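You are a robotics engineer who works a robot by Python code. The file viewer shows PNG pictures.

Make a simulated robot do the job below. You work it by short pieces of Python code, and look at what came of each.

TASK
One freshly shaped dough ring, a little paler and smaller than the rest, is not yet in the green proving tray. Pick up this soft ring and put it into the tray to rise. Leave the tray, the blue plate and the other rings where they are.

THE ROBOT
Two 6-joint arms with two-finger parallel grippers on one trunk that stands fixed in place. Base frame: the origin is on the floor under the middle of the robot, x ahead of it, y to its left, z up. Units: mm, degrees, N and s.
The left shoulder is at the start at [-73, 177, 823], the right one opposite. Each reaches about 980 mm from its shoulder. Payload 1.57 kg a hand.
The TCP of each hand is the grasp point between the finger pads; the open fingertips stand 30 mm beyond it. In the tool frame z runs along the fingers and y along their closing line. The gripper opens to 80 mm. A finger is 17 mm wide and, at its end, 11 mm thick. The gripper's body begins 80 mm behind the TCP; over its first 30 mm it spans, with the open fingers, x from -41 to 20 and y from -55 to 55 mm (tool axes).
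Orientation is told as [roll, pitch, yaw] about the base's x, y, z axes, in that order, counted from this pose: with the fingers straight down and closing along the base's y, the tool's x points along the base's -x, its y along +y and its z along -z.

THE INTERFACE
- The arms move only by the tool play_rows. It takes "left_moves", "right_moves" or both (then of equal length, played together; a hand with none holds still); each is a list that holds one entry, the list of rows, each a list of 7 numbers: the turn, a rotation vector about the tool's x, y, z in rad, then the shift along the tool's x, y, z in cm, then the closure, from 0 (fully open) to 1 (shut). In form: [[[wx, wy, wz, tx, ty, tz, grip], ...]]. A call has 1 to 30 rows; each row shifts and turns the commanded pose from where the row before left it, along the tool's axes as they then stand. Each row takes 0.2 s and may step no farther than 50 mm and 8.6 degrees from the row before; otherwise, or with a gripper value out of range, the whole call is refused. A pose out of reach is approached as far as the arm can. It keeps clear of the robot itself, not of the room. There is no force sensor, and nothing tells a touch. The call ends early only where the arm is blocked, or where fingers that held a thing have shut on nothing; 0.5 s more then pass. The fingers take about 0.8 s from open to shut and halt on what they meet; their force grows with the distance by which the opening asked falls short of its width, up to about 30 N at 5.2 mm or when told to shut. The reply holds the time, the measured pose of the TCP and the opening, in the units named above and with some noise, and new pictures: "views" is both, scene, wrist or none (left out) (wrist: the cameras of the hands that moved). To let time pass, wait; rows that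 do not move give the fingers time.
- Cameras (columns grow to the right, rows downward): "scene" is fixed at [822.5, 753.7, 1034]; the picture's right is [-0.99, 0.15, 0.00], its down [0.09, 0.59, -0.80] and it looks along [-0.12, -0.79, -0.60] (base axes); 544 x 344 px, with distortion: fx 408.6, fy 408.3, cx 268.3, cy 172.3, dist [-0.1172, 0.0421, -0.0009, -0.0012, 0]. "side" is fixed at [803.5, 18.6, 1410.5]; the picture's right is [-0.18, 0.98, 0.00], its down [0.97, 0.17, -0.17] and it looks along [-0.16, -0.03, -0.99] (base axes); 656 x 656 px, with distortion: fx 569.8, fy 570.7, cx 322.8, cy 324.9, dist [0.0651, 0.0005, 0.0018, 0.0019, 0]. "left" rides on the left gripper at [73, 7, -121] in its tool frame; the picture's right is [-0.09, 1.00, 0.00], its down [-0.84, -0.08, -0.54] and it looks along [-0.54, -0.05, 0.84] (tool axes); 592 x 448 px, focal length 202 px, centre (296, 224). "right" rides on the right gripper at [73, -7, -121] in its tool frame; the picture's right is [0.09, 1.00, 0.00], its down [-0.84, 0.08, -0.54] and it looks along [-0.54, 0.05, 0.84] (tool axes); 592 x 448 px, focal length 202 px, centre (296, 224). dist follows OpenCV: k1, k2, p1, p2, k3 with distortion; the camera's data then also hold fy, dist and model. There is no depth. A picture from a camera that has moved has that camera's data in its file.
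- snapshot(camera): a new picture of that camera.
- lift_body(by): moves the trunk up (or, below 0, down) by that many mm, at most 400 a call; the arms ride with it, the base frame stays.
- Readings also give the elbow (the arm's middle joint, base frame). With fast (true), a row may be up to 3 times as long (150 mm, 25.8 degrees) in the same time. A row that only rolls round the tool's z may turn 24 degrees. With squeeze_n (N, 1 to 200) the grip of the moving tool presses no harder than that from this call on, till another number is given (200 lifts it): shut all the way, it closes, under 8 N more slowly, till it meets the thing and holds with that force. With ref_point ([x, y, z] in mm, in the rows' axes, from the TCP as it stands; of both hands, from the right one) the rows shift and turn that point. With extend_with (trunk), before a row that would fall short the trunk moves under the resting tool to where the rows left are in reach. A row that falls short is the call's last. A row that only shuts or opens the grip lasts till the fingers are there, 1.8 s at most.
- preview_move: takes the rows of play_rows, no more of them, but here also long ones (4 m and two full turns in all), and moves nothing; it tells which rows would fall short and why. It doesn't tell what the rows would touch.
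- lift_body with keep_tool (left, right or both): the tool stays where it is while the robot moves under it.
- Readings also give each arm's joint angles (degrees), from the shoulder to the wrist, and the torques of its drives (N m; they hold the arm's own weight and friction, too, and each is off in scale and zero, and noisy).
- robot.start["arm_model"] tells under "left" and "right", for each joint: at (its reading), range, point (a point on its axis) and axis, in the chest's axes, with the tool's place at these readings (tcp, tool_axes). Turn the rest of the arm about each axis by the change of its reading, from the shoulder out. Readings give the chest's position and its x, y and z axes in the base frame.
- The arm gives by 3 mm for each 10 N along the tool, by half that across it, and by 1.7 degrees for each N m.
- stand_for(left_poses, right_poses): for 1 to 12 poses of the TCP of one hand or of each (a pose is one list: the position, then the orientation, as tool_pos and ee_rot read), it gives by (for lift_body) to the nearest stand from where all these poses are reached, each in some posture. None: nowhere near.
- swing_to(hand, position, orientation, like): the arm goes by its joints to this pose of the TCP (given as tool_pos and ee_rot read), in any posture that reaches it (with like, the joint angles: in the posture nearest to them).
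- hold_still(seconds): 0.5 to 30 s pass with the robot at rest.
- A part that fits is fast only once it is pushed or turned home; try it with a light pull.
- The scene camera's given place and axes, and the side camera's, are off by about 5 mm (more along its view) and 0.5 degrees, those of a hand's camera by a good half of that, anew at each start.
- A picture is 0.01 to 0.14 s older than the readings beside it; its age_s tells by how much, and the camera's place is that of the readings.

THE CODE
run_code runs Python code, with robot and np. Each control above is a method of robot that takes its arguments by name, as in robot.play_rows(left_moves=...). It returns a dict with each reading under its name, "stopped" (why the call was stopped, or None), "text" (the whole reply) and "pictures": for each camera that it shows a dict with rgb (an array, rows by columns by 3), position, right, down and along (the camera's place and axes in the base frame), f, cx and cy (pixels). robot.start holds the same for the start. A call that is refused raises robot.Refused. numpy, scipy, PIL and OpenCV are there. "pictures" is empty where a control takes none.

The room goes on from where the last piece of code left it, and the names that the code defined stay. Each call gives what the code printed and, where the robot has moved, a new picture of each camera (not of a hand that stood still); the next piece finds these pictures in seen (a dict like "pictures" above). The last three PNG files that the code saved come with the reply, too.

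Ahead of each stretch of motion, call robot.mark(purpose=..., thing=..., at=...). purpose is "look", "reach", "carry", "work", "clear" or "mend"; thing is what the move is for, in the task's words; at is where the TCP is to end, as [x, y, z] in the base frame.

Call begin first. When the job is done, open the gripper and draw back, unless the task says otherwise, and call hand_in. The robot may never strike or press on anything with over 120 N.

Request:
begin()

```text
The code runs in /workdir/runs/start0.
time_s: 0.0
left_tool_pos: [533.6, 168.8, 730.2]
left_ee_rot: [0.0, 0.0, 0.0]
left_finger_gap: 80.2
left_joint angles: [-0.7, 26.4, 0.0, 99.4, -0.1, 77.6, 0.8]
left_joint torques: [-0.46, -18.17, 0.44, -8.05, -0.28, 0.15, 0.12]
left_elbow: [140.2, 175.6, 1093.9]
right_tool_pos: [441.9, -231.8, 650.9]
right_ee_rot: [0.1, -0.1, 0.0]
right_finger_gap: 79.9
right_joint angles: [6.5, 21.0, 0.0, 121.0, 1.5, 77.6, -6.8]
right_joint torques: [2.49, -18.56, 0.08, -6.96, 0.43, -0.09, 0.13]
right_elbow: [116.2, -190.0, 1109.7]
trunk travel left (down, up): [-105.0, 222.0]
chest position: [-100.5, -0.6, 828.8]
chest axes: [[0.9766, 0.0, -0.2152], [0.0, 1.0, 0.0], [0.2152, 0.0, 0.9766]]
at 0 s; pictures: scene, right, left, side
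```

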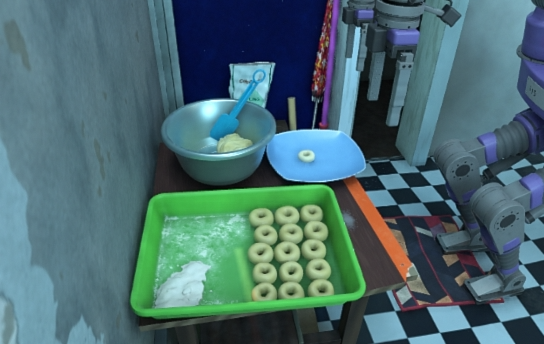

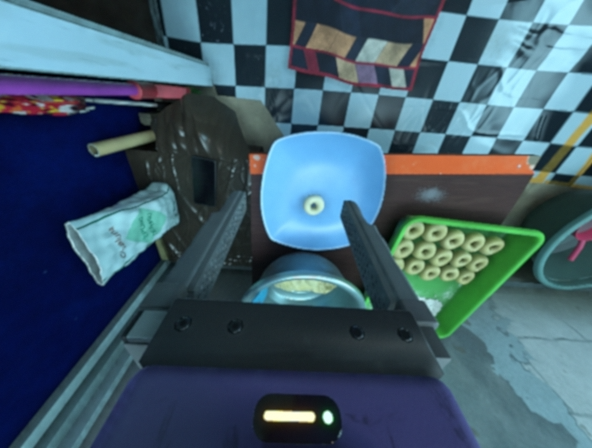

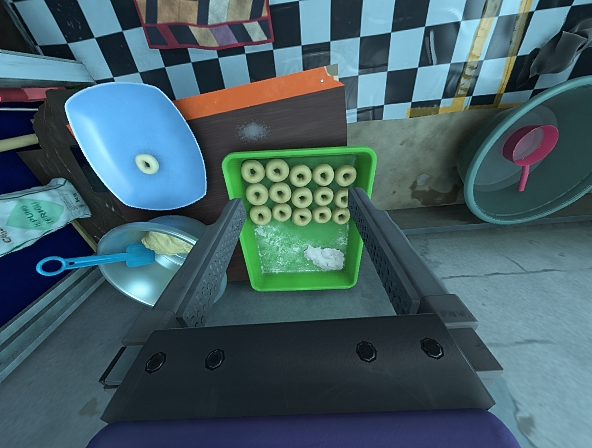

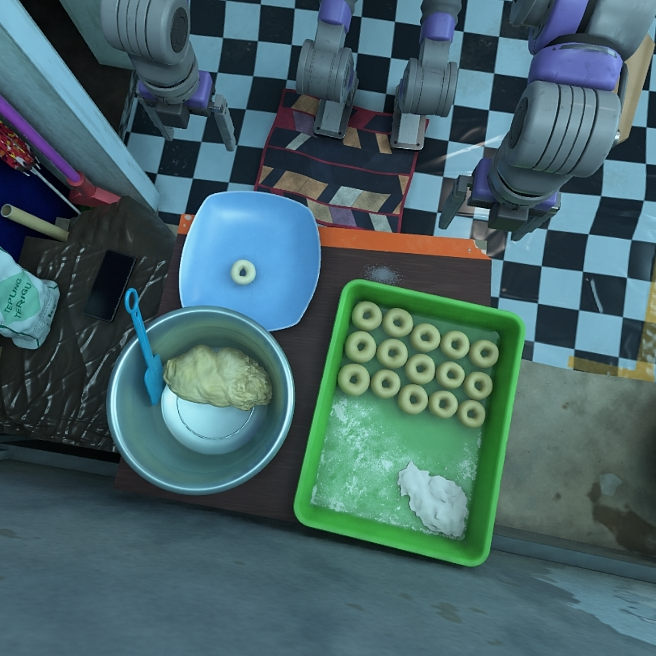

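```python
import cv2, json
from PIL import Image
S=robot.start
print(S.keys())
for k,p in S['pictures'].items():
    print(k,{a:(b if a!='rgb' else b.shape) for a,b in p.items()})
print(json.dumps(S['arm_model'],default=str)[:4000])
def crop(p,c,r,s,name):
    im=Image.fromarray(p['rgb']).crop((c[0]-r,c[1]-r,c[0]+r,c[1]+r)).resize((2*r*s,2*r*s),Image.BICUBIC); im.save(name)
P=S['pictures']
crop(P['scene'],(310,158),60,8,'a.png')
crop(P['side'],(245,265),80,6,'b.png')
crop(P['right'],(315,200),70,7,'c.png')
```

```text
dict_keys(['stopped', 'text', 'time_s', 'left_tool_pos', 'left_ee_rot', 'left_finger_gap', 'left_joint angles', 'left_joint torques', 'left_elbow', 'right_tool_pos', 'right_ee_rot', 'right_finger_gap', 'right_joint angles', 'right_joint torques', 'right_elbow', 'trunk travel left (down, up)', 'chest position', 'chest axes', 'pictures', 'arm_model'])
scene {'position': array([ 822.5,  753.7, 1034. ]), 'right': array([-0.989 ,  0.1479,  0.    ]), 'down': array([ 0.0885,  0.5914, -0.8015]), 'along': array([-0.1186, -0.7927, -0.598 ]), 'f': 408.6, 'cx': 268.3, 'cy': 172.3, 'fy': 408.3, 'dist': array([-0.1172,  0.0421, -0.0009, -0.0012,  0.    ]), 'model': 'radial', 'age_s': 0.093, 'rgb': (344, 544, 3)}
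right {'position': array([ 365.9, -239.3,  773. ]), 'right': array([-9.430e-02,  9.956e-01,  7.000e-04]), 'down': array([0.8366, 0.0788, 0.5421]), 'along': array([ 0.5397,  0.0517, -0.8403]), 'f': 202.4, 'cx': 296.0, 'cy': 224.0, 'age_s': 0.034, 'rgb': (448, 592, 3)}
left {'position': array([459.1, 176.6, 850.6]), 'right': array([ 9.260e-02,  9.957e-01, -5.000e-04]), 'down': array([ 0.8359, -0.0774,  0.5435]), 'along': array([ 0.5412, -0.0507, -0.8395]), 'f': 202.4, 'cx': 296.0, 'cy': 224.0, 'age_s': 0.044, 'rgb': (448, 592, 3)}
side {'position': array([ 803.5,   18.6, 1410.5]), 'right': array([-0.1753,  0.9845,  0.    ]), 'down': array([ 0.9709,  0.1728, -0.1657]), 'along': array([-0.1632, -0.029 , -0.9862]), 'f': 569.8, 'cx': 322.8, 'cy': 324.9, 'fy': 570.7, 'dist': array([0.0651, 0.0005, 0.0018, 0.0019, 0.    ]), 'model': 'radial', 'age_s': 0.121, 'rgb': (656, 656, 3)}
{"left": {"at": [-0.75, 26.36, 0.0, 99.4, -0.15, 77.56, 0.76], "range": [[-129.0, 129.0], [-52.0, 84.0], [0.0, 0.0], [28.0, 167.0], [-164.0, 164.0], [-115.0, 115.0], [-172.0, 172.0]], "point": [[30.0, 176.6, -161.9], [30.0, 176.6, 0.0], [75.7, 176.0, 92.3], [182.4, 174.6, 307.5], [494.9, 170.5, 255.8], [594.9, 169.2, 255.8], [608.9, 169.1, 192.3]], "axis": [[0.0, 0.0, 1.0], [0.0, 0.0, 0.0], [0.0, 0.0, 0.0], [0.0, 0.0, 0.0], [-0.9999, 0.0131, 0.0], [0.0131, 0.9999, 0.0026], [-0.2154, 0.0003, 0.9765]], "slides": [false, false, false, false, false, false, false], "tcp": [642.3, 169.1, 40.9], "tool_axes": [[-0.9765, 0.0001, -0.2154], [0.0002, 1.0, -0.0002], [0.2154, -0.0003, -0.9765]]}, "right": {"at": [6.55, 21.0, 0.0, 121.0, 1.51, 77.56, -6.75], "range": [[-129.0, 129.0], [-52.0, 84.0], [0.0, 0.0], [28.0, 167.0], [-164.0, 164.0], [-115.0, 115.0], [-172.0, 172.0]], "point": [[30.0, -176.6, -161.9], [30.0,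 -176.6, 0.0], [66.7, -180.8, 96.1], [152.2, -190.6, 320.4], [422.0, -221.6, 157.2], [521.3, -233.0, 157.2], [535.4, -232.9, 93.8]], "axis": [[0.0, 0.0, -1.0], [0.0, 0.0, 0.0], [0.0, 0.0, 0.0], [0.0, 0.0, 0.0], [0.9935, -0.1141, 0.0], [0.114, 0.9931, 0.0263], [0.2169, 0.0009, -0.9762]], "slides": [false, false, false, false, false, false, false], "tcp": [569.1, -232.8, -57.5], "tool_axes": [[-0.9762, -0.0006, -0.2169], [-0.0008, 1.0, 0.0008], [0.2169, 0.0009, -0.9762]]}}
at 0 s; pictures: a.png, b.png, c.png
```

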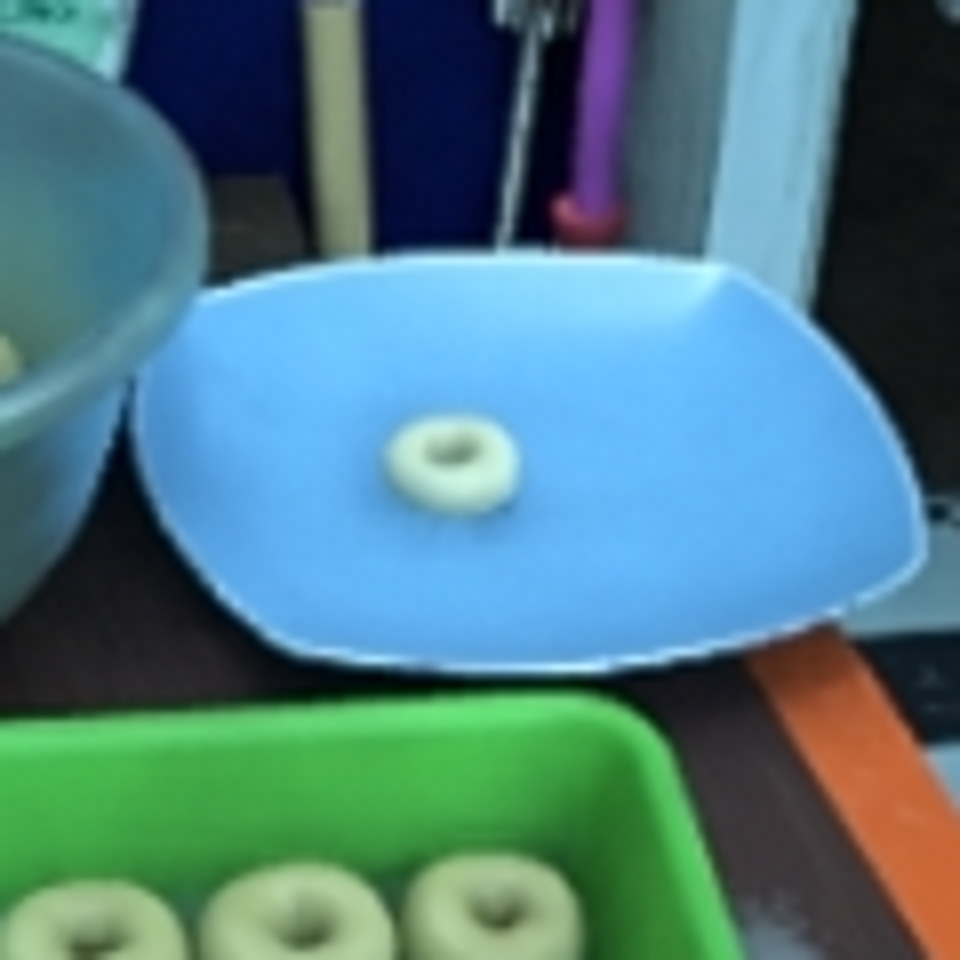

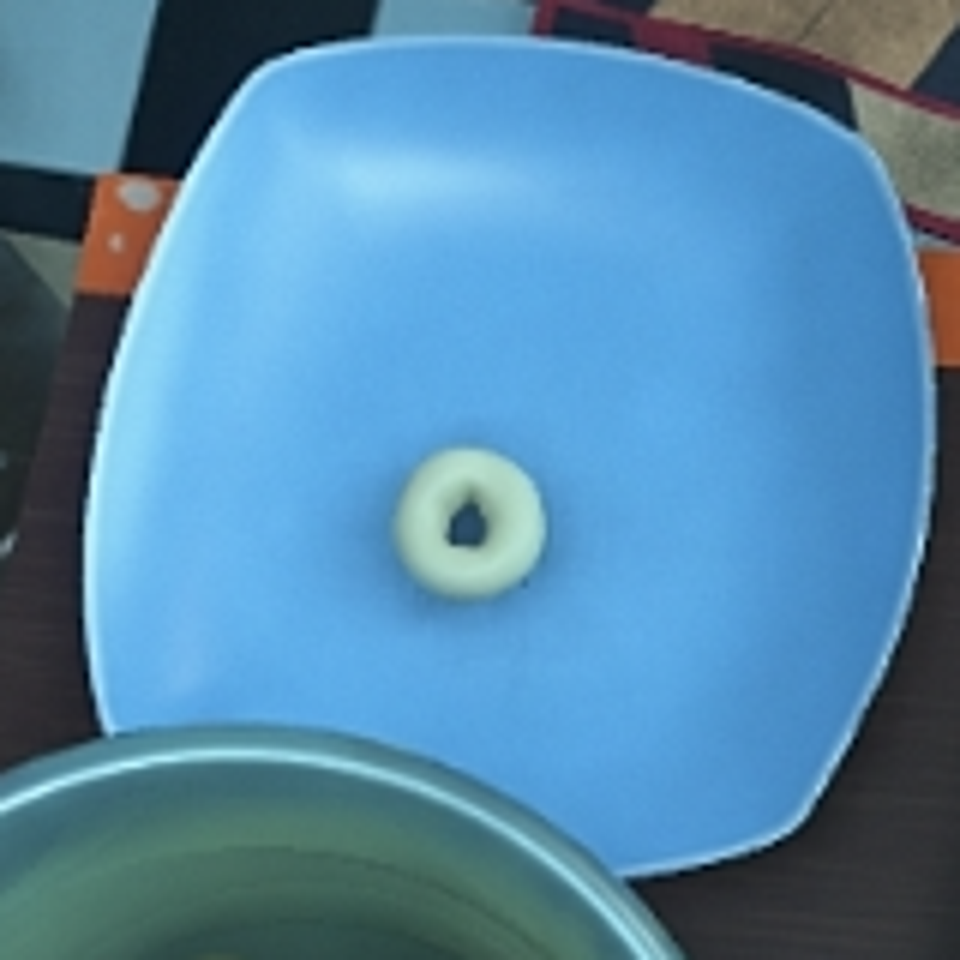

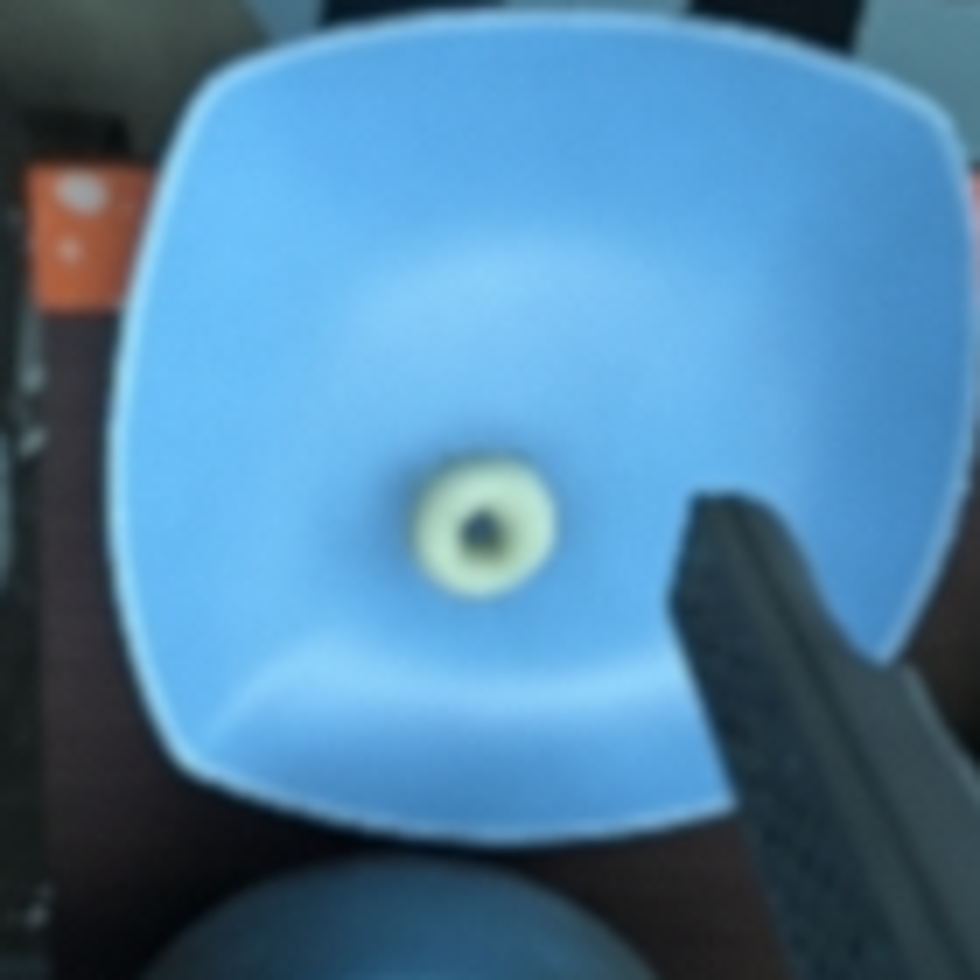

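```python
def ray(p,uv):
    K=np.array([[p['f'],0,p['cx']],[0,p.get('fy',p['f']),p['cy']],[0,0,1.]])
    d=np.array(p.get('dist',np.zeros(5)),float)
    x=cv2.undistortPoints(np.array([[uv]],float),K,d)[0,0]
    v=x[0]*p['right']+x[1]*p['down']+p['along']
    return np.array(p['position'],float),v/np.linalg.norm(v)
def proj(p,X):
    K=np.array([[p['f'],0,p['cx']],[0,p.get('fy',p['f']),p['cy']],[0,0,1.]])
    d=np.array(p.get('dist',np.zeros(5)),float)
    R=np.array([p['right'],p['down'],p['along']])
    Xc=(np.atleast_2d(np.array(X,float))-p['position'])@R.T
    return cv2.projectPoints(Xc,np.zeros(3),np.zeros(3),K,d)[0][:,0]
def tri(obs):
    A=np.zeros((3,3));b=np.zeros(3);rs=[]
    for p,uv in obs:
        o,v=ray(p,uv);M=np.eye(3)-np.outer(v,v);A+=M;b+=M@o;rs.append((o,M))
    X=np.linalg.solve(A,b)
    return X.round(1),[round(float(np.linalg.norm(M@(X-o))),1) for o,M in rs]
def onz(p,uv,z):
    o,v=ray(p,uv);return o+v*(z-o[2])/v[2]
ring={'scene':(250+454/8-.5,98+464/8-.5),'side':(165+470/6-.5,185+523/6-.5),'right':(245+484/7-.5,130+527/7-.5),'left':(147,163.5)}
print(tri([(P[k],v) for k,v in ring.items()]))
import itertools
for a,b in itertools.combinations(ring,2): print(a,b,tri([(P[k],ring[k]) for k in (a,b)]))
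crop(P['scene'],(250,250),125,4,'a.png')
crop(P['side'],(410,420),150,3,'b.png')
crop(P['left'],(300,215),90,6,'c.png')
```

```text
(array([ 565.9, -180. ,  378.1]), [7.6, 7.1, 1.3, 2.5])
scene side (array([ 567.5, -176.2,  380.9]), [6.9, 6.9])
scene right (array([ 570.6, -181.8,  374.3]), [2.6, 2.6])
scene left (array([ 568.5, -193.2,  366.2]), [2.0, 2.0])
side right (array([ 562.3, -178.7,  382.5]), [3.6, 3.6])
side left (array([ 562.2, -174.4,  388.3]), [0.1, 0.1])
right left (array([ 564.6, -181.4,  379.7]), [0.6, 0.6])
at 0 s; pictures: a.png, b.png, c.png
```

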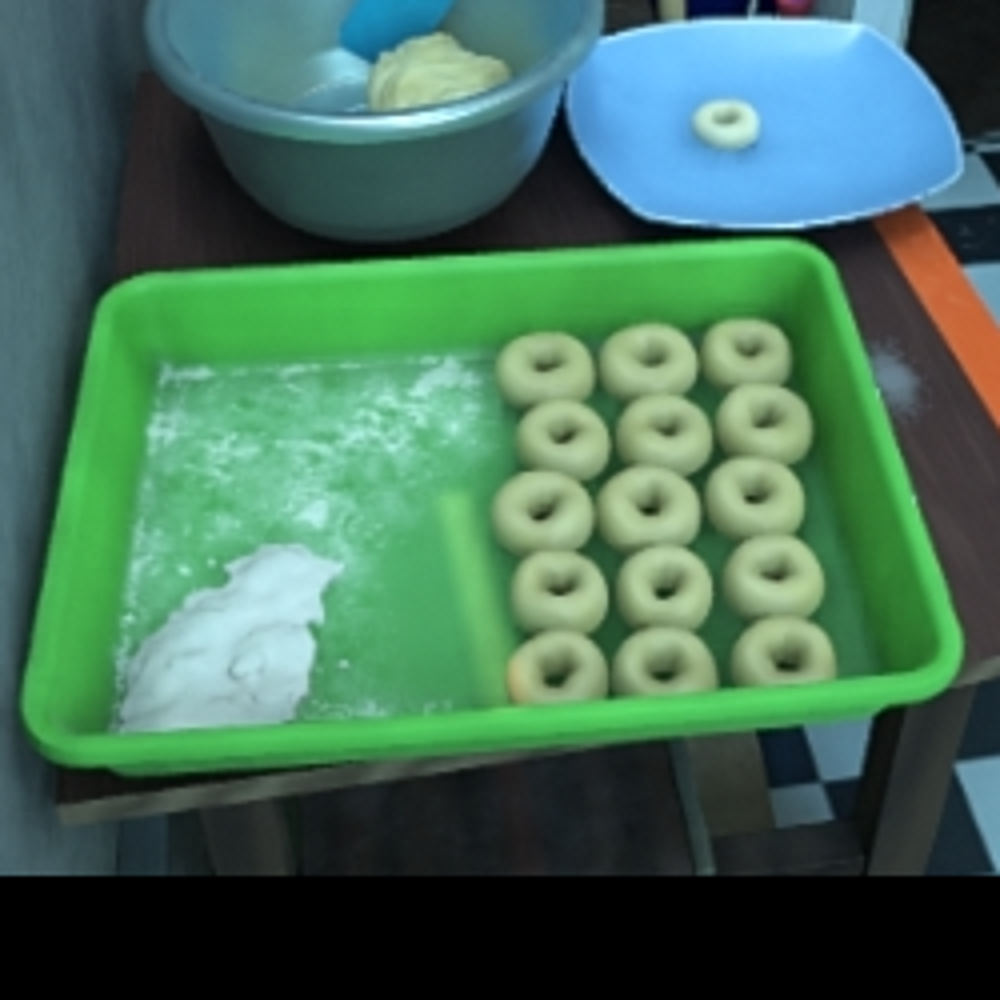

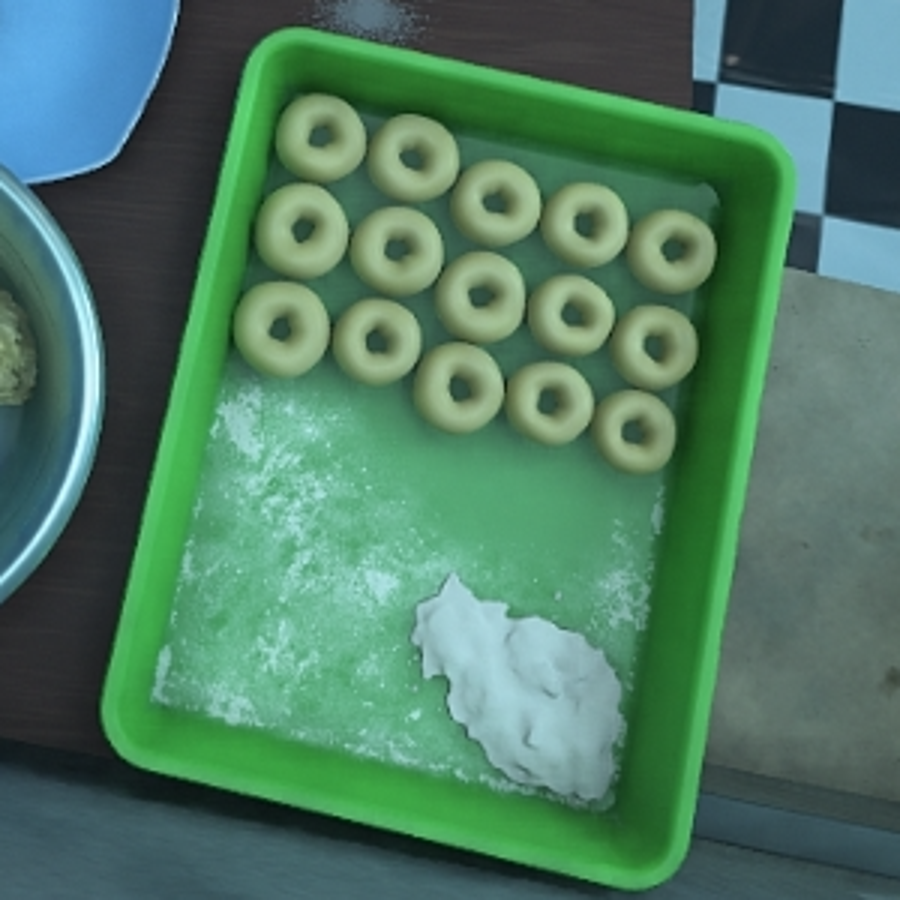

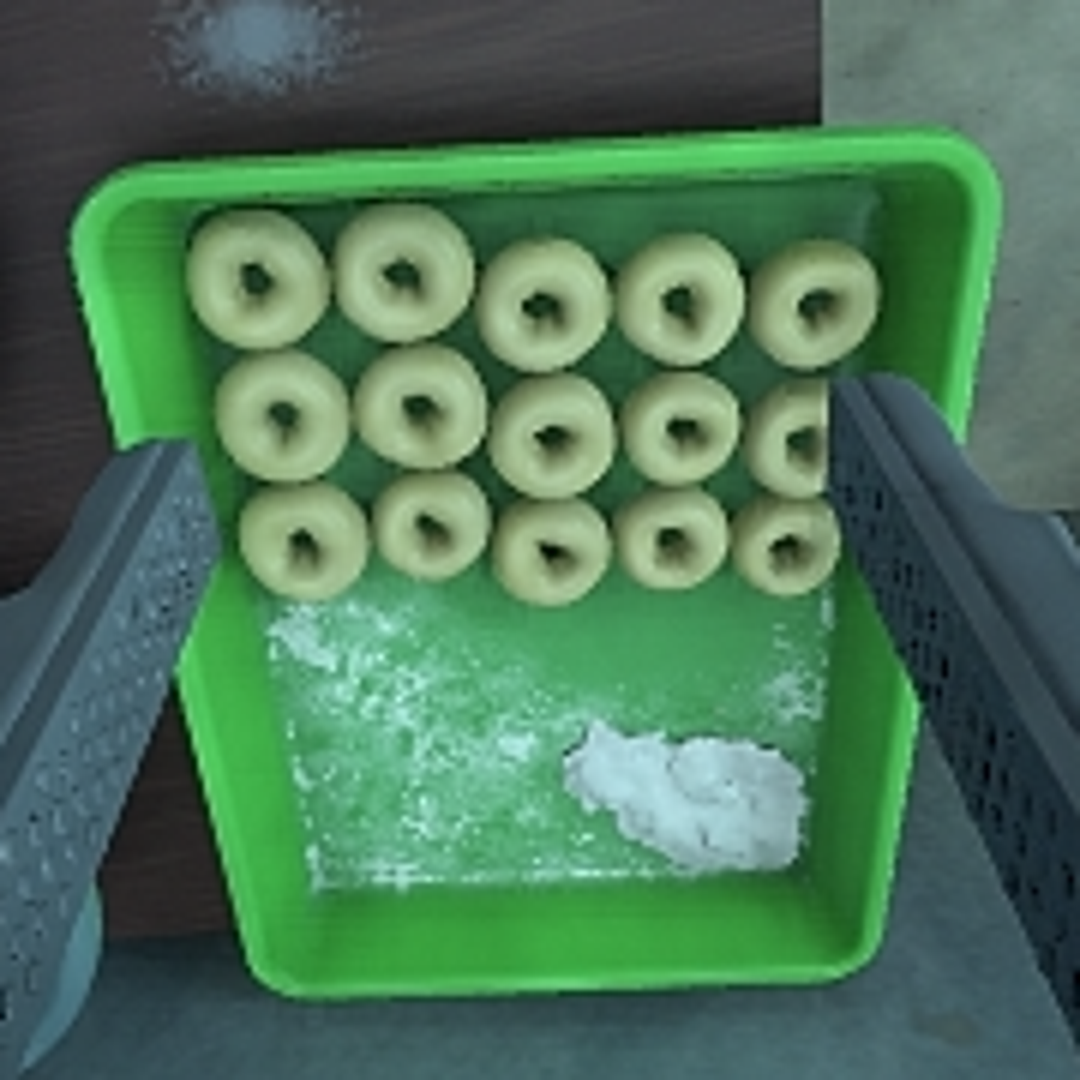

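```python
sc=lambda u,v:(125+u/4-.5,125+v/4-.5)
sd=lambda u,v:(260+u/3-.5,270+v/3-.5)
lf=lambda u,v:(210+u/6-.5,125+v/6-.5)
A=[(747,354),(765,423),(756,499),(773,577),(784,662),(648,361),(663,435),(649,509),(664,588),(546,370),(563,441),(543,514),(559,593),(558,678)]
B=[(321,137),(413,157),(495,203),(584,224),(672,251),(302,230),(397,251),(480,297),(571,315),(282,328),(377,341),(458,387),(549,403),(634,431)]
C=[(258,279),(404,272),(544,305),(680,299),(814,304),(282,416),(421,407),(552,436),(681,429),(304,541),(432,526),(552,552),(671,538),(786,547)]
for a,b,c in zip(A,B,C): print(tri([(P['scene'],sc(*a)),(P['side'],sd(*b)),(P['left'],lf(*c))]))
print('flour')
F=[((314,513),(379,583),(516,745)),((440,378),(240,415),(305,635)),((340,567),(453,575),(594,720))]
for a,b,c in F: print(tri([(P['scene'],sc(*a)),(P['side'],sd(*b)),(P['left'],lf(*c))]))
print('table flour',tri([(P['scene'],sc(893,378)),(P['side'],sd(366,15)),(P['left'],lf(255,38)),(P['right'],(431,194))]))
for k in P: Image.fromarray(P[k]['rgb']).resize((P[k]['rgb'].shape[1]*2,P[k]['rgb'].shape[0]*2),Image.BICUBIC).save(k+'.png')
```

```text
(array([607. ,  60.8, 379. ]), [8.7, 6.9, 3.1])
(array([609.7, 118.3, 378.3]), [8.9, 7.2, 2.8])
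(array([628.4, 172.2, 376.3]), [8.1, 6.9, 2.3])
(array([631.7, 226.7, 375.9]), [8.7, 7.1, 2.7])
(array([638.9, 280.4, 376.2]), [9.1, 7.4, 2.9])
(array([666. ,  58.7, 379.3]), [9.0, 7.3, 3.2])
(array([668.3, 117.5, 376.7]), [9.0, 7.5, 3.1])
(array([686.8, 171.2, 376.6]), [8.5, 7.1, 2.8])
(array([688.5, 226.1, 377.1]), [9.2, 7.7, 2.8])
(array([726.7,  56.8, 378.9]), [8.7, 7.4, 3.1])
(array([724.8, 114.6, 377.7]), [8.9, 7.8, 2.6])
(array([743.2, 166.7, 377.4]), [8.7, 7.7, 2.2])
(array([742.2, 220.8, 376.3]), [8.7, 7.4, 2.7])
(array([750.3, 272.5, 377. ]), [8.5, 7.9, 2.1])
flour
(array([864.4, 139.1, 366.3]), [9.4, 8.0, 2.8])
(array([785.2,  42.6, 367.1]), [11.8, 10.3, 1.9])
(array([851.7, 180.5, 367.3]), [9.6, 8.0, 3.4])
table flour (array([521.8,  75.7, 362.6]), [6.4, 7.3, 3.3, 1.7])
at 0 s; pictures: right.png, left.png, side.png
```

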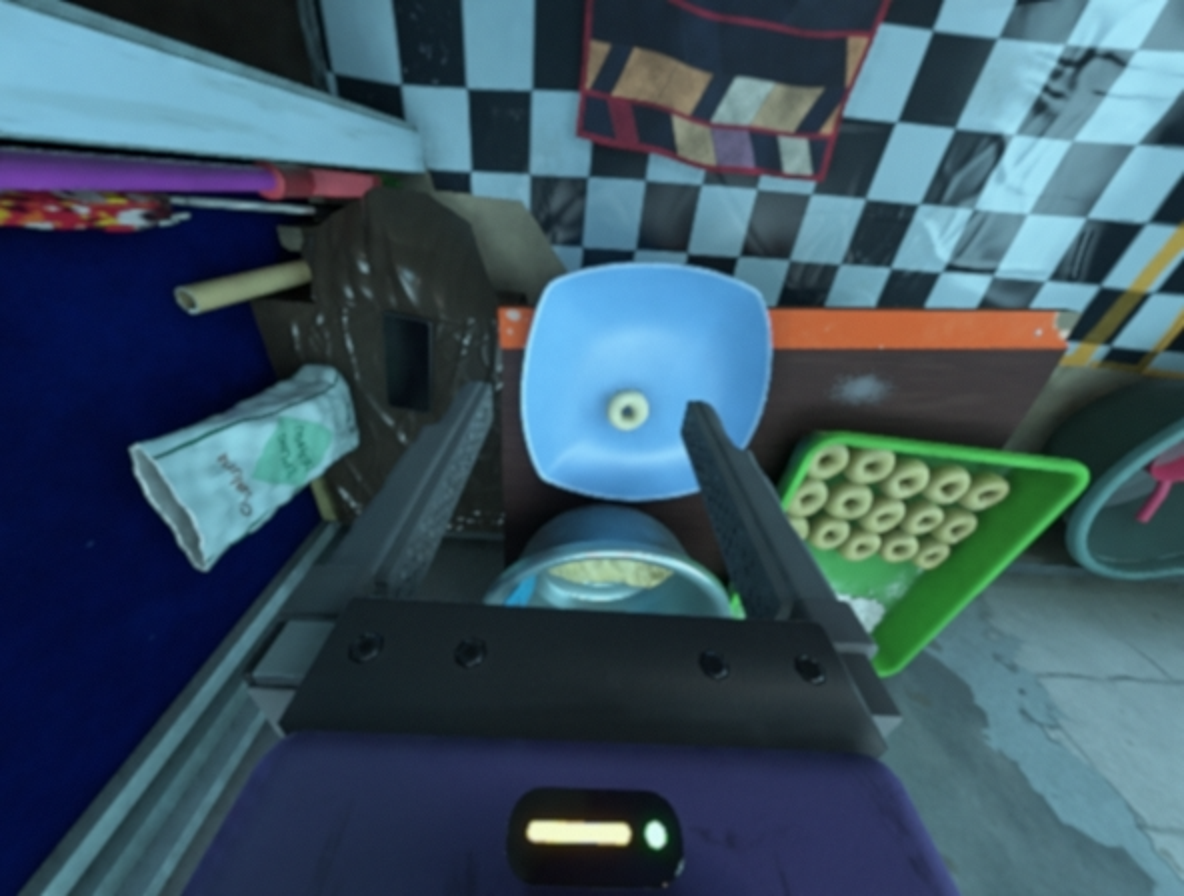

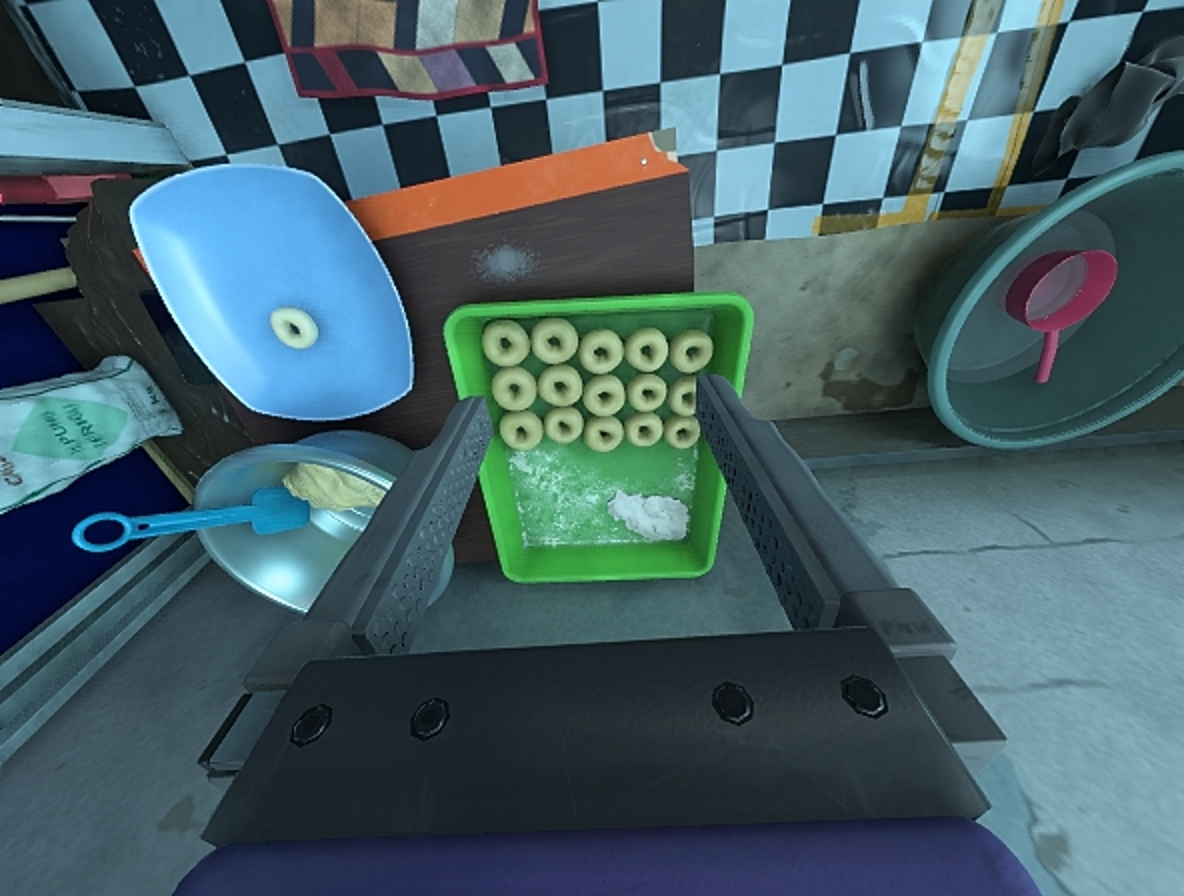

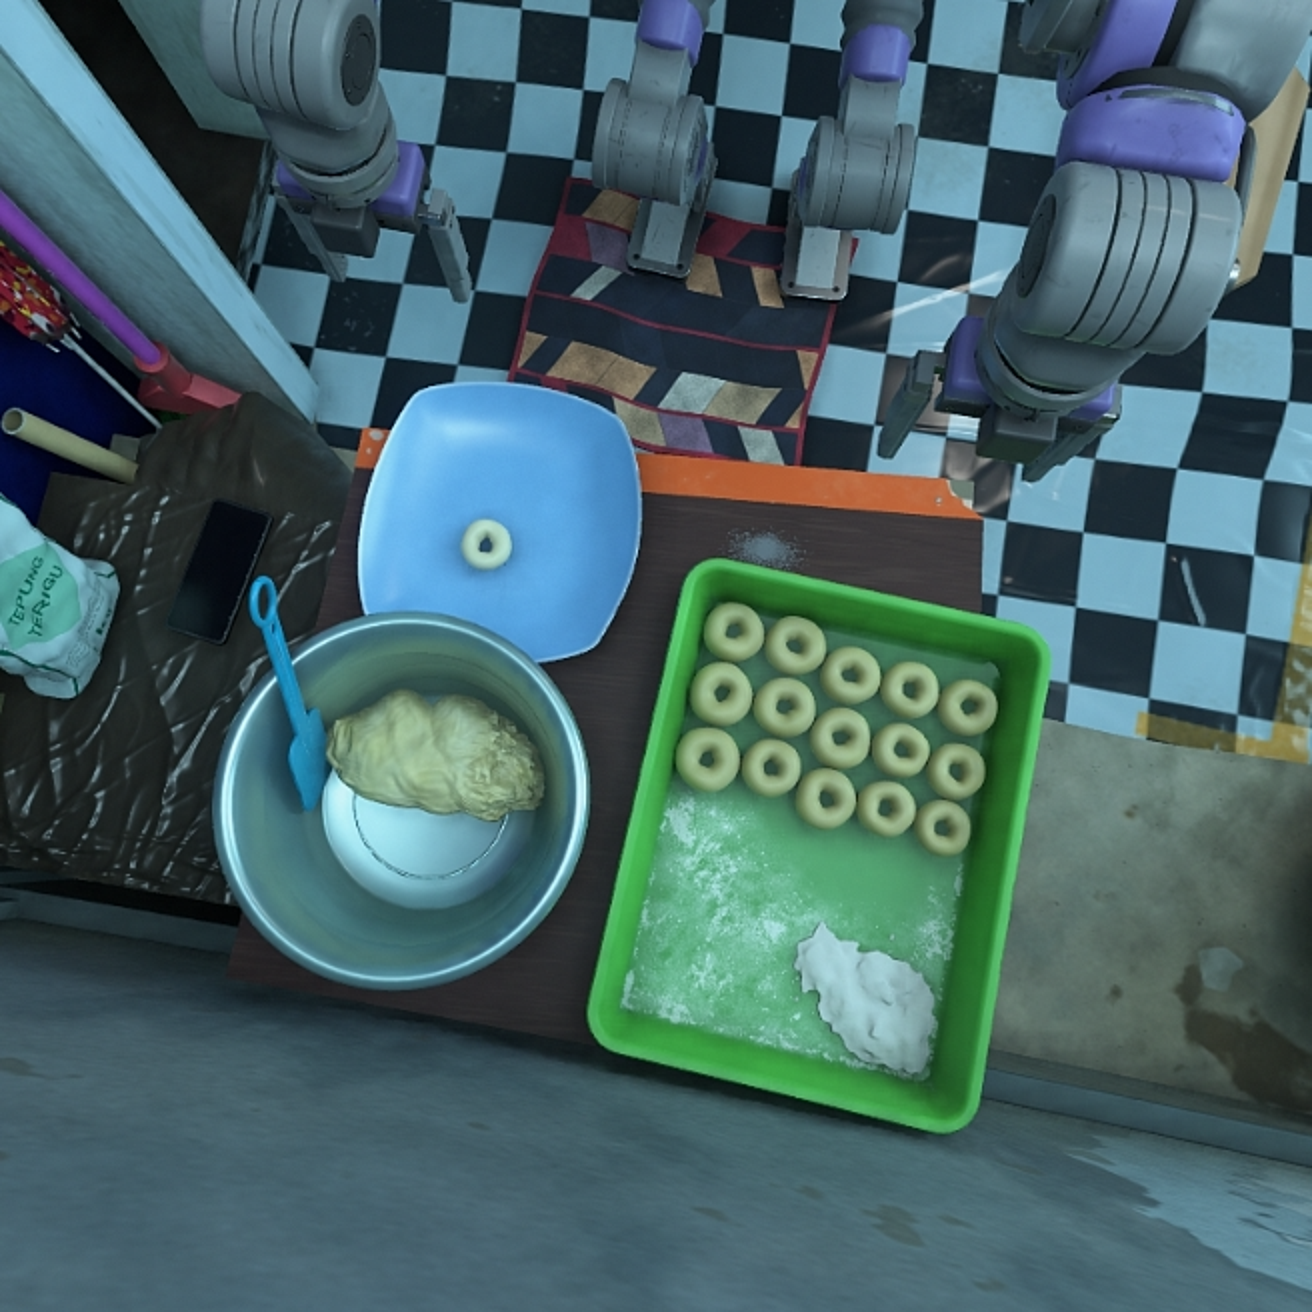

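```python
for pitch in (0,-10,-20,-30):
  for hand in ('right','left'):
    for tgt in ([795,110,398],):
        try:
            r=robot.stand_for(**{hand+'_poses':[[565,-180,400,0,pitch,0],tgt+[0,pitch,0],[tgt[0]-30,tgt[1],500,0,pitch,0]]})
            print(hand,pitch,r.get('text') if isinstance(r,dict) else r)
        except Exception as e: print(hand,pitch,'E',e)
```

```text
right 0 by: None
left 0 by: None
right -10 by: None
left -10 by: None
right -20 by: None
left -20 by: None
right -30 by: None
left -30 by: None
at 0 s; pictures: scene, side
```

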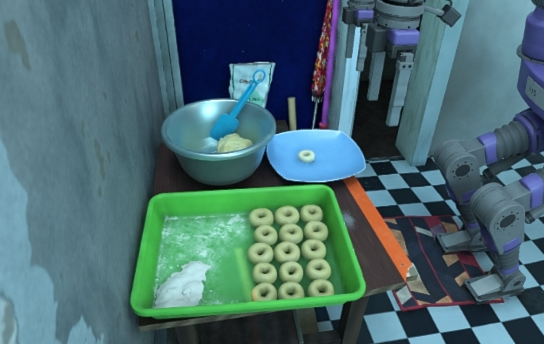

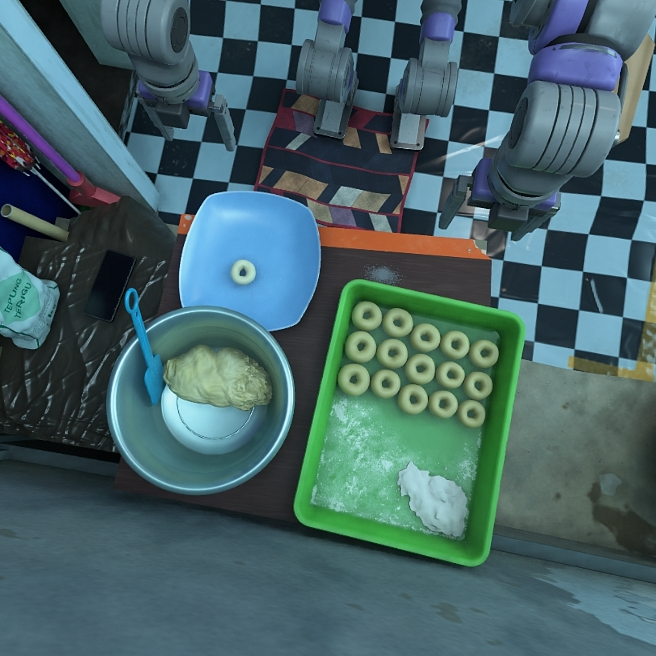

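```python
def sf(hand,poses):
    try:
        r=robot.stand_for(**{hand+'_poses':[list(map(float,p)) for p in poses]})
        return r.get('by',r.get('text'))
    except Exception as e: return 'E'+str(e)
print(robot.stand_for(right_poses=[[565,-180,400,0,0,0]]))
for hand in ('right','left'):
  for tgt in ([565,-180,400],[700,110,398],[750,110,398],[790,70,398],[790,110,398],[800,170,398]):
    print(hand,tgt,[(p,sf(hand,[tgt+[0,p,0]])) for p in (20,0,-15,-30,-40,-50,-60,-70)])
```

```text
{'stopped': None, 'text': 'by: -100.0', 'by': -100.0, 'pictures': {}}
right [565, -180, 400] [(20, -100.0), (0, -100.0), (-15, -100.0), (-30, 0.0), (-40, 0.0), (-50, 0.0), (-60, 0.0), (-70, None)]
right [700, 110, 398] [(20, None), (0, None), (-15, None), (-30, None), (-40, None), (-50, -100.0), (-60, -100.0), (-70, -100.0)]
right [750, 110, 398] [(20, None), (0, None), (-15, None), (-30, None), (-40, None), (-50, None), (-60, -100.0), (-70, -100.0)]
right [790, 70, 398] [(20, None), (0, None), (-15, None), (-30, None), (-40, None), (-50, None), (-60, None), (-70, None)]
right [790, 110, 398] [(20, None), (0, None), (-15, None), (-30, None), (-40, None), (-50, None), (-60, None), (-70, None)]
right [800, 170, 398] [(20, None), (0, None), (-15, None), (-30, None), (-40, None), (-50, None), (-60, None), (-70, None)]
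left [565, -180, 400] [(20, None), (0, None), (-15, None), (-30, None), (-40, 0.0), (-50, 0.0), (-60, 0.0), (-70, -100.0)]
left [700, 110, 398] [(20, None), (0, None), (-15, -100.0), (-30, -100.0), (-40, -100.0), (-50, -100.0), (-60, -100.0), (-70, -100.0)]
left [750, 110, 398] [(20, None), (0, None), (-15, None), (-30, -100.0), (-40, -100.0), (-50, -100.0), (-60, -100.0), (-70, -100.0)]
left [790, 70, 398] [(20, None), (0, None), (-15, None), (-30, None), (-40, None), (-50, -100.0), (-60, -100.0), (-70, -100.0)]
left [790, 110, 398] [(20, None), (0, None), (-15, None), (-30, None), (-40, None), (-50, -100.0), (-60, -100.0), (-70, -100.0)]
left [800, 170, 398] [(20, None), (0, None), (-15, None), (-30, None), (-40, None), (-50, -100.0), (-60, -100.0), (-70, -100.0)]
at 0 s; pictures: scene, side
```

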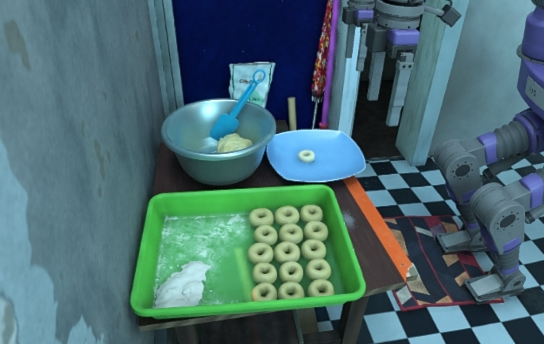

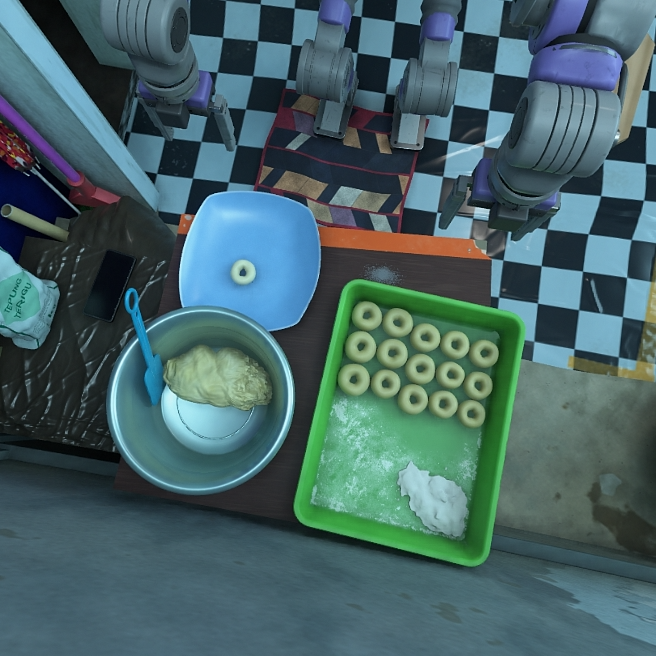

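```python
def avg(cam,n=6):
    ps=[robot.snapshot(camera=cam)['pictures'][cam] for _ in range(n)]
    p=dict(ps[-1]); p['rgb']=np.mean([q['rgb'].astype(float) for q in ps],0).round().astype(np.uint8)
    for k in ('position','right','down','along'): p[k]=np.mean([q[k] for q in ps],0)
    return p
Q={k:avg(k) for k in ('scene','side','left','right')}
def cr(p,box,s,name,g=1.0):
    a=(255*(p['rgb']/255.)**g).astype(np.uint8)
    Image.fromarray(a).crop(box).resize(((box[2]-box[0])*s,(box[3]-box[1])*s),Image.BICUBIC).save(name)
cr(Q['scene'],(320,0,480,140),7,'a.png',.8)
cr(Q['side'],(420,130,580,260),7,'b.png',.8)
cr(Q['side'],(110,40,260,170),7,'c.png',.8)
print(Q['left']['position'],Q['right']['position'])
```

```text
[459.1 176.6 850.6] [ 365.9 -239.3  773. ]
at 0 s; pictures: a.png, b.png, c.png
```

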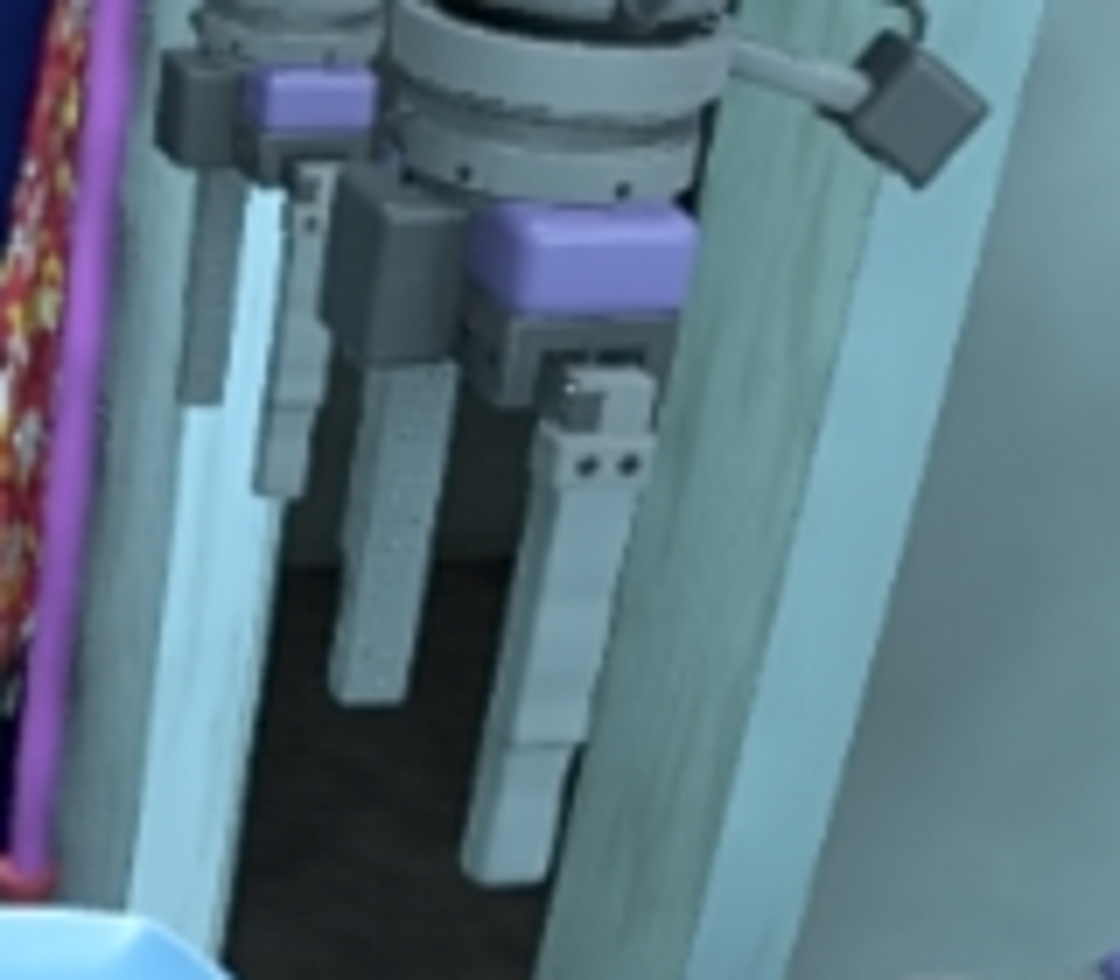

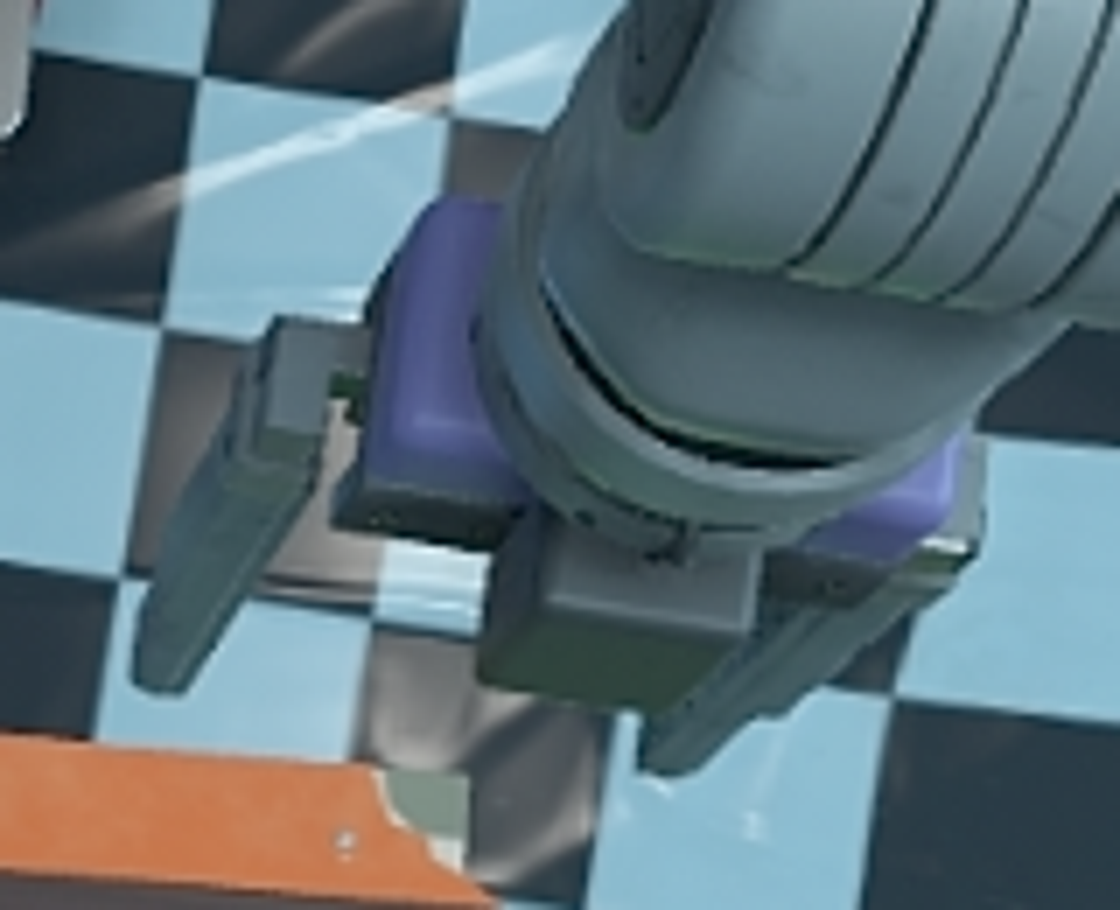

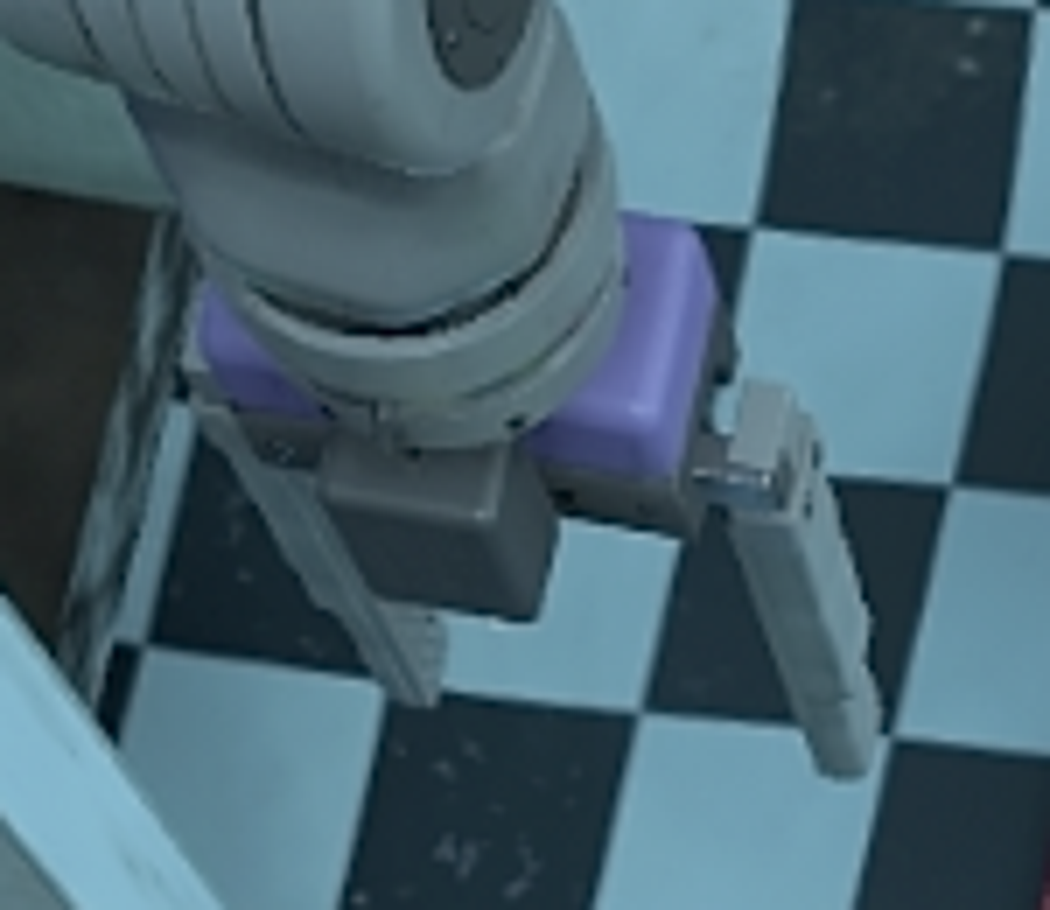

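```python
from scipy import ndimage as ndi
from scipy.spatial.transform import Rotation as Rot, Slerp
from scipy.optimize import least_squares
def xcorners(p):
    g=cv2.cvtColor(p['rgb'],cv2.COLOR_RGB2GRAY).astype(np.float32)
    s=1.8
    gxx=ndi.gaussian_filter(g,s,order=(0,2));gyy=ndi.gaussian_filter(g,s,order=(2,0));gxy=ndi.gaussian_filter(g,s,order=(1,1))
    r=gxy**2-gxx*gyy
    m=(r==ndi.maximum_filter(r,7))&(r>20)
    vs,us=np.nonzero(m);out=[]
    for u,v in zip(us,vs):
        if u<8 or v<8 or u>g.shape[1]-9 or v>g.shape[0]-9: continue
        c=cv2.cornerSubPix(g,np.array([[[u,v]]],np.float32),(3,3),(-1,-1),(3,40,.001))[0,0]
        a=np.linspace(0,2*np.pi,32,endpoint=False)
        val=ndi.map_coordinates(g,[c[1]+4*np.sin(a),c[0]+4*np.cos(a)],order=1)
        if np.ptp(val)>70 and np.abs(val-np.roll(val,16)).mean()<.12*np.ptp(val): out.append(c)
    return np.array(out,float)
XC={k:xcorners(Q[k]) for k in Q}
XW={k:np.array([onz(Q[k],c,0) for c in XC[k]]) for k in Q}
tracks=[]
for k in ('side','left','right','scene'):
    for c,w in zip(XC[k],XW[k]):
        for t in tracks:
            if k not in t['o'] and np.linalg.norm(t['w']-w)<42: t['o'][k]=c;break
        else: tracks.append({'w':w,'o':{k:c}})
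tracks=[t for t in tracks if len(t['o'])>1]
print({k:len(v) for k,v in XC.items()},len(tracks))
for t in tracks: print({k:onz(Q[k],c,0)[:2].round().tolist() for k,c in t['o'].items()})
cr(Q['left'],(200,170,400,290),6,'a.png',.7)
cr(Q['left'],(50,70,230,230),6,'b.png',1)
```

```text
{'scene': 19, 'side': 45, 'left': 28, 'right': 28} 31
{'side': [-282.0, -70.0], 'scene': [-260.0, -74.0]}
{'side': [-178.0, 28.0], 'scene': [-156.0, 25.0]}
{'side': [-55.0, -422.0], 'scene': [-38.0, -430.0]}
{'side': [-62.0, -327.0], 'scene': [-44.0, -331.0]}
{'side': [34.0, -327.0], 'scene': [52.0, -335.0]}
{'side': [144.0, -425.0], 'scene': [162.0, -433.0]}
{'side': [29.0, 215.0], 'scene': [50.0, 211.0]}
{'side': [252.0, -520.0], 'left': [259.0, -535.0], 'right': [268.0, -525.0]}
{'side': [129.0, 215.0], 'right': [143.0, 206.0], 'scene': [150.0, 211.0]}
{'side': [248.0, -426.0], 'left': [255.0, -440.0], 'right': [263.0, -431.0]}
{'side': [241.0, -332.0], 'left': [248.0, -345.0], 'right': [256.0, -337.0]}
{'side': [227.0, 308.0], 'right': [240.0, 298.0]}
{'side': [325.0, 398.0], 'left': [330.0, 388.0]}
{'side': [324.0, 493.0], 'left': [328.0, 483.0]}
{'side': [321.0, 595.0], 'left': [325.0, 585.0]}
{'side': [318.0, 702.0], 'right': [328.0, 689.0]}
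{'side': [423.0, 399.0], 'left': [427.0, 389.0], 'right': [433.0, 390.0]}
{'side': [421.0, 596.0], 'left': [425.0, 586.0]}
{'side': [420.0, 701.0], 'right': [428.0, 688.0]}
{'side': [520.0, 595.0], 'left': [523.0, 586.0]}
{'side': [521.0, 700.0], 'left': [524.0, 690.0]}
{'left': [331.0, 295.0], 'right': [338.0, 296.0]}
{'left': [333.0, 204.0], 'right': [340.0, 205.0]}
{'left': [335.0, 112.0], 'right': [341.0, 115.0], 'scene': [348.0, 117.0]}
{'left': [339.0, -69.0], 'right': [346.0, -65.0]}
{'left': [425.0, 796.0], 'right': [430.0, 794.0]}
{'left': [341.0, -161.0], 'right': [348.0, -156.0]}
{'left': [345.0, -253.0], 'right': [352.0, -247.0]}
{'left': [351.0, -347.0], 'right': [357.0, -340.0]}
{'left': [355.0, -441.0], 'right': [363.0, -432.0]}
{'right': [241.0, 206.0], 'scene': [248.0, 209.0]}
at 0 s; pictures: a.png, b.png
```

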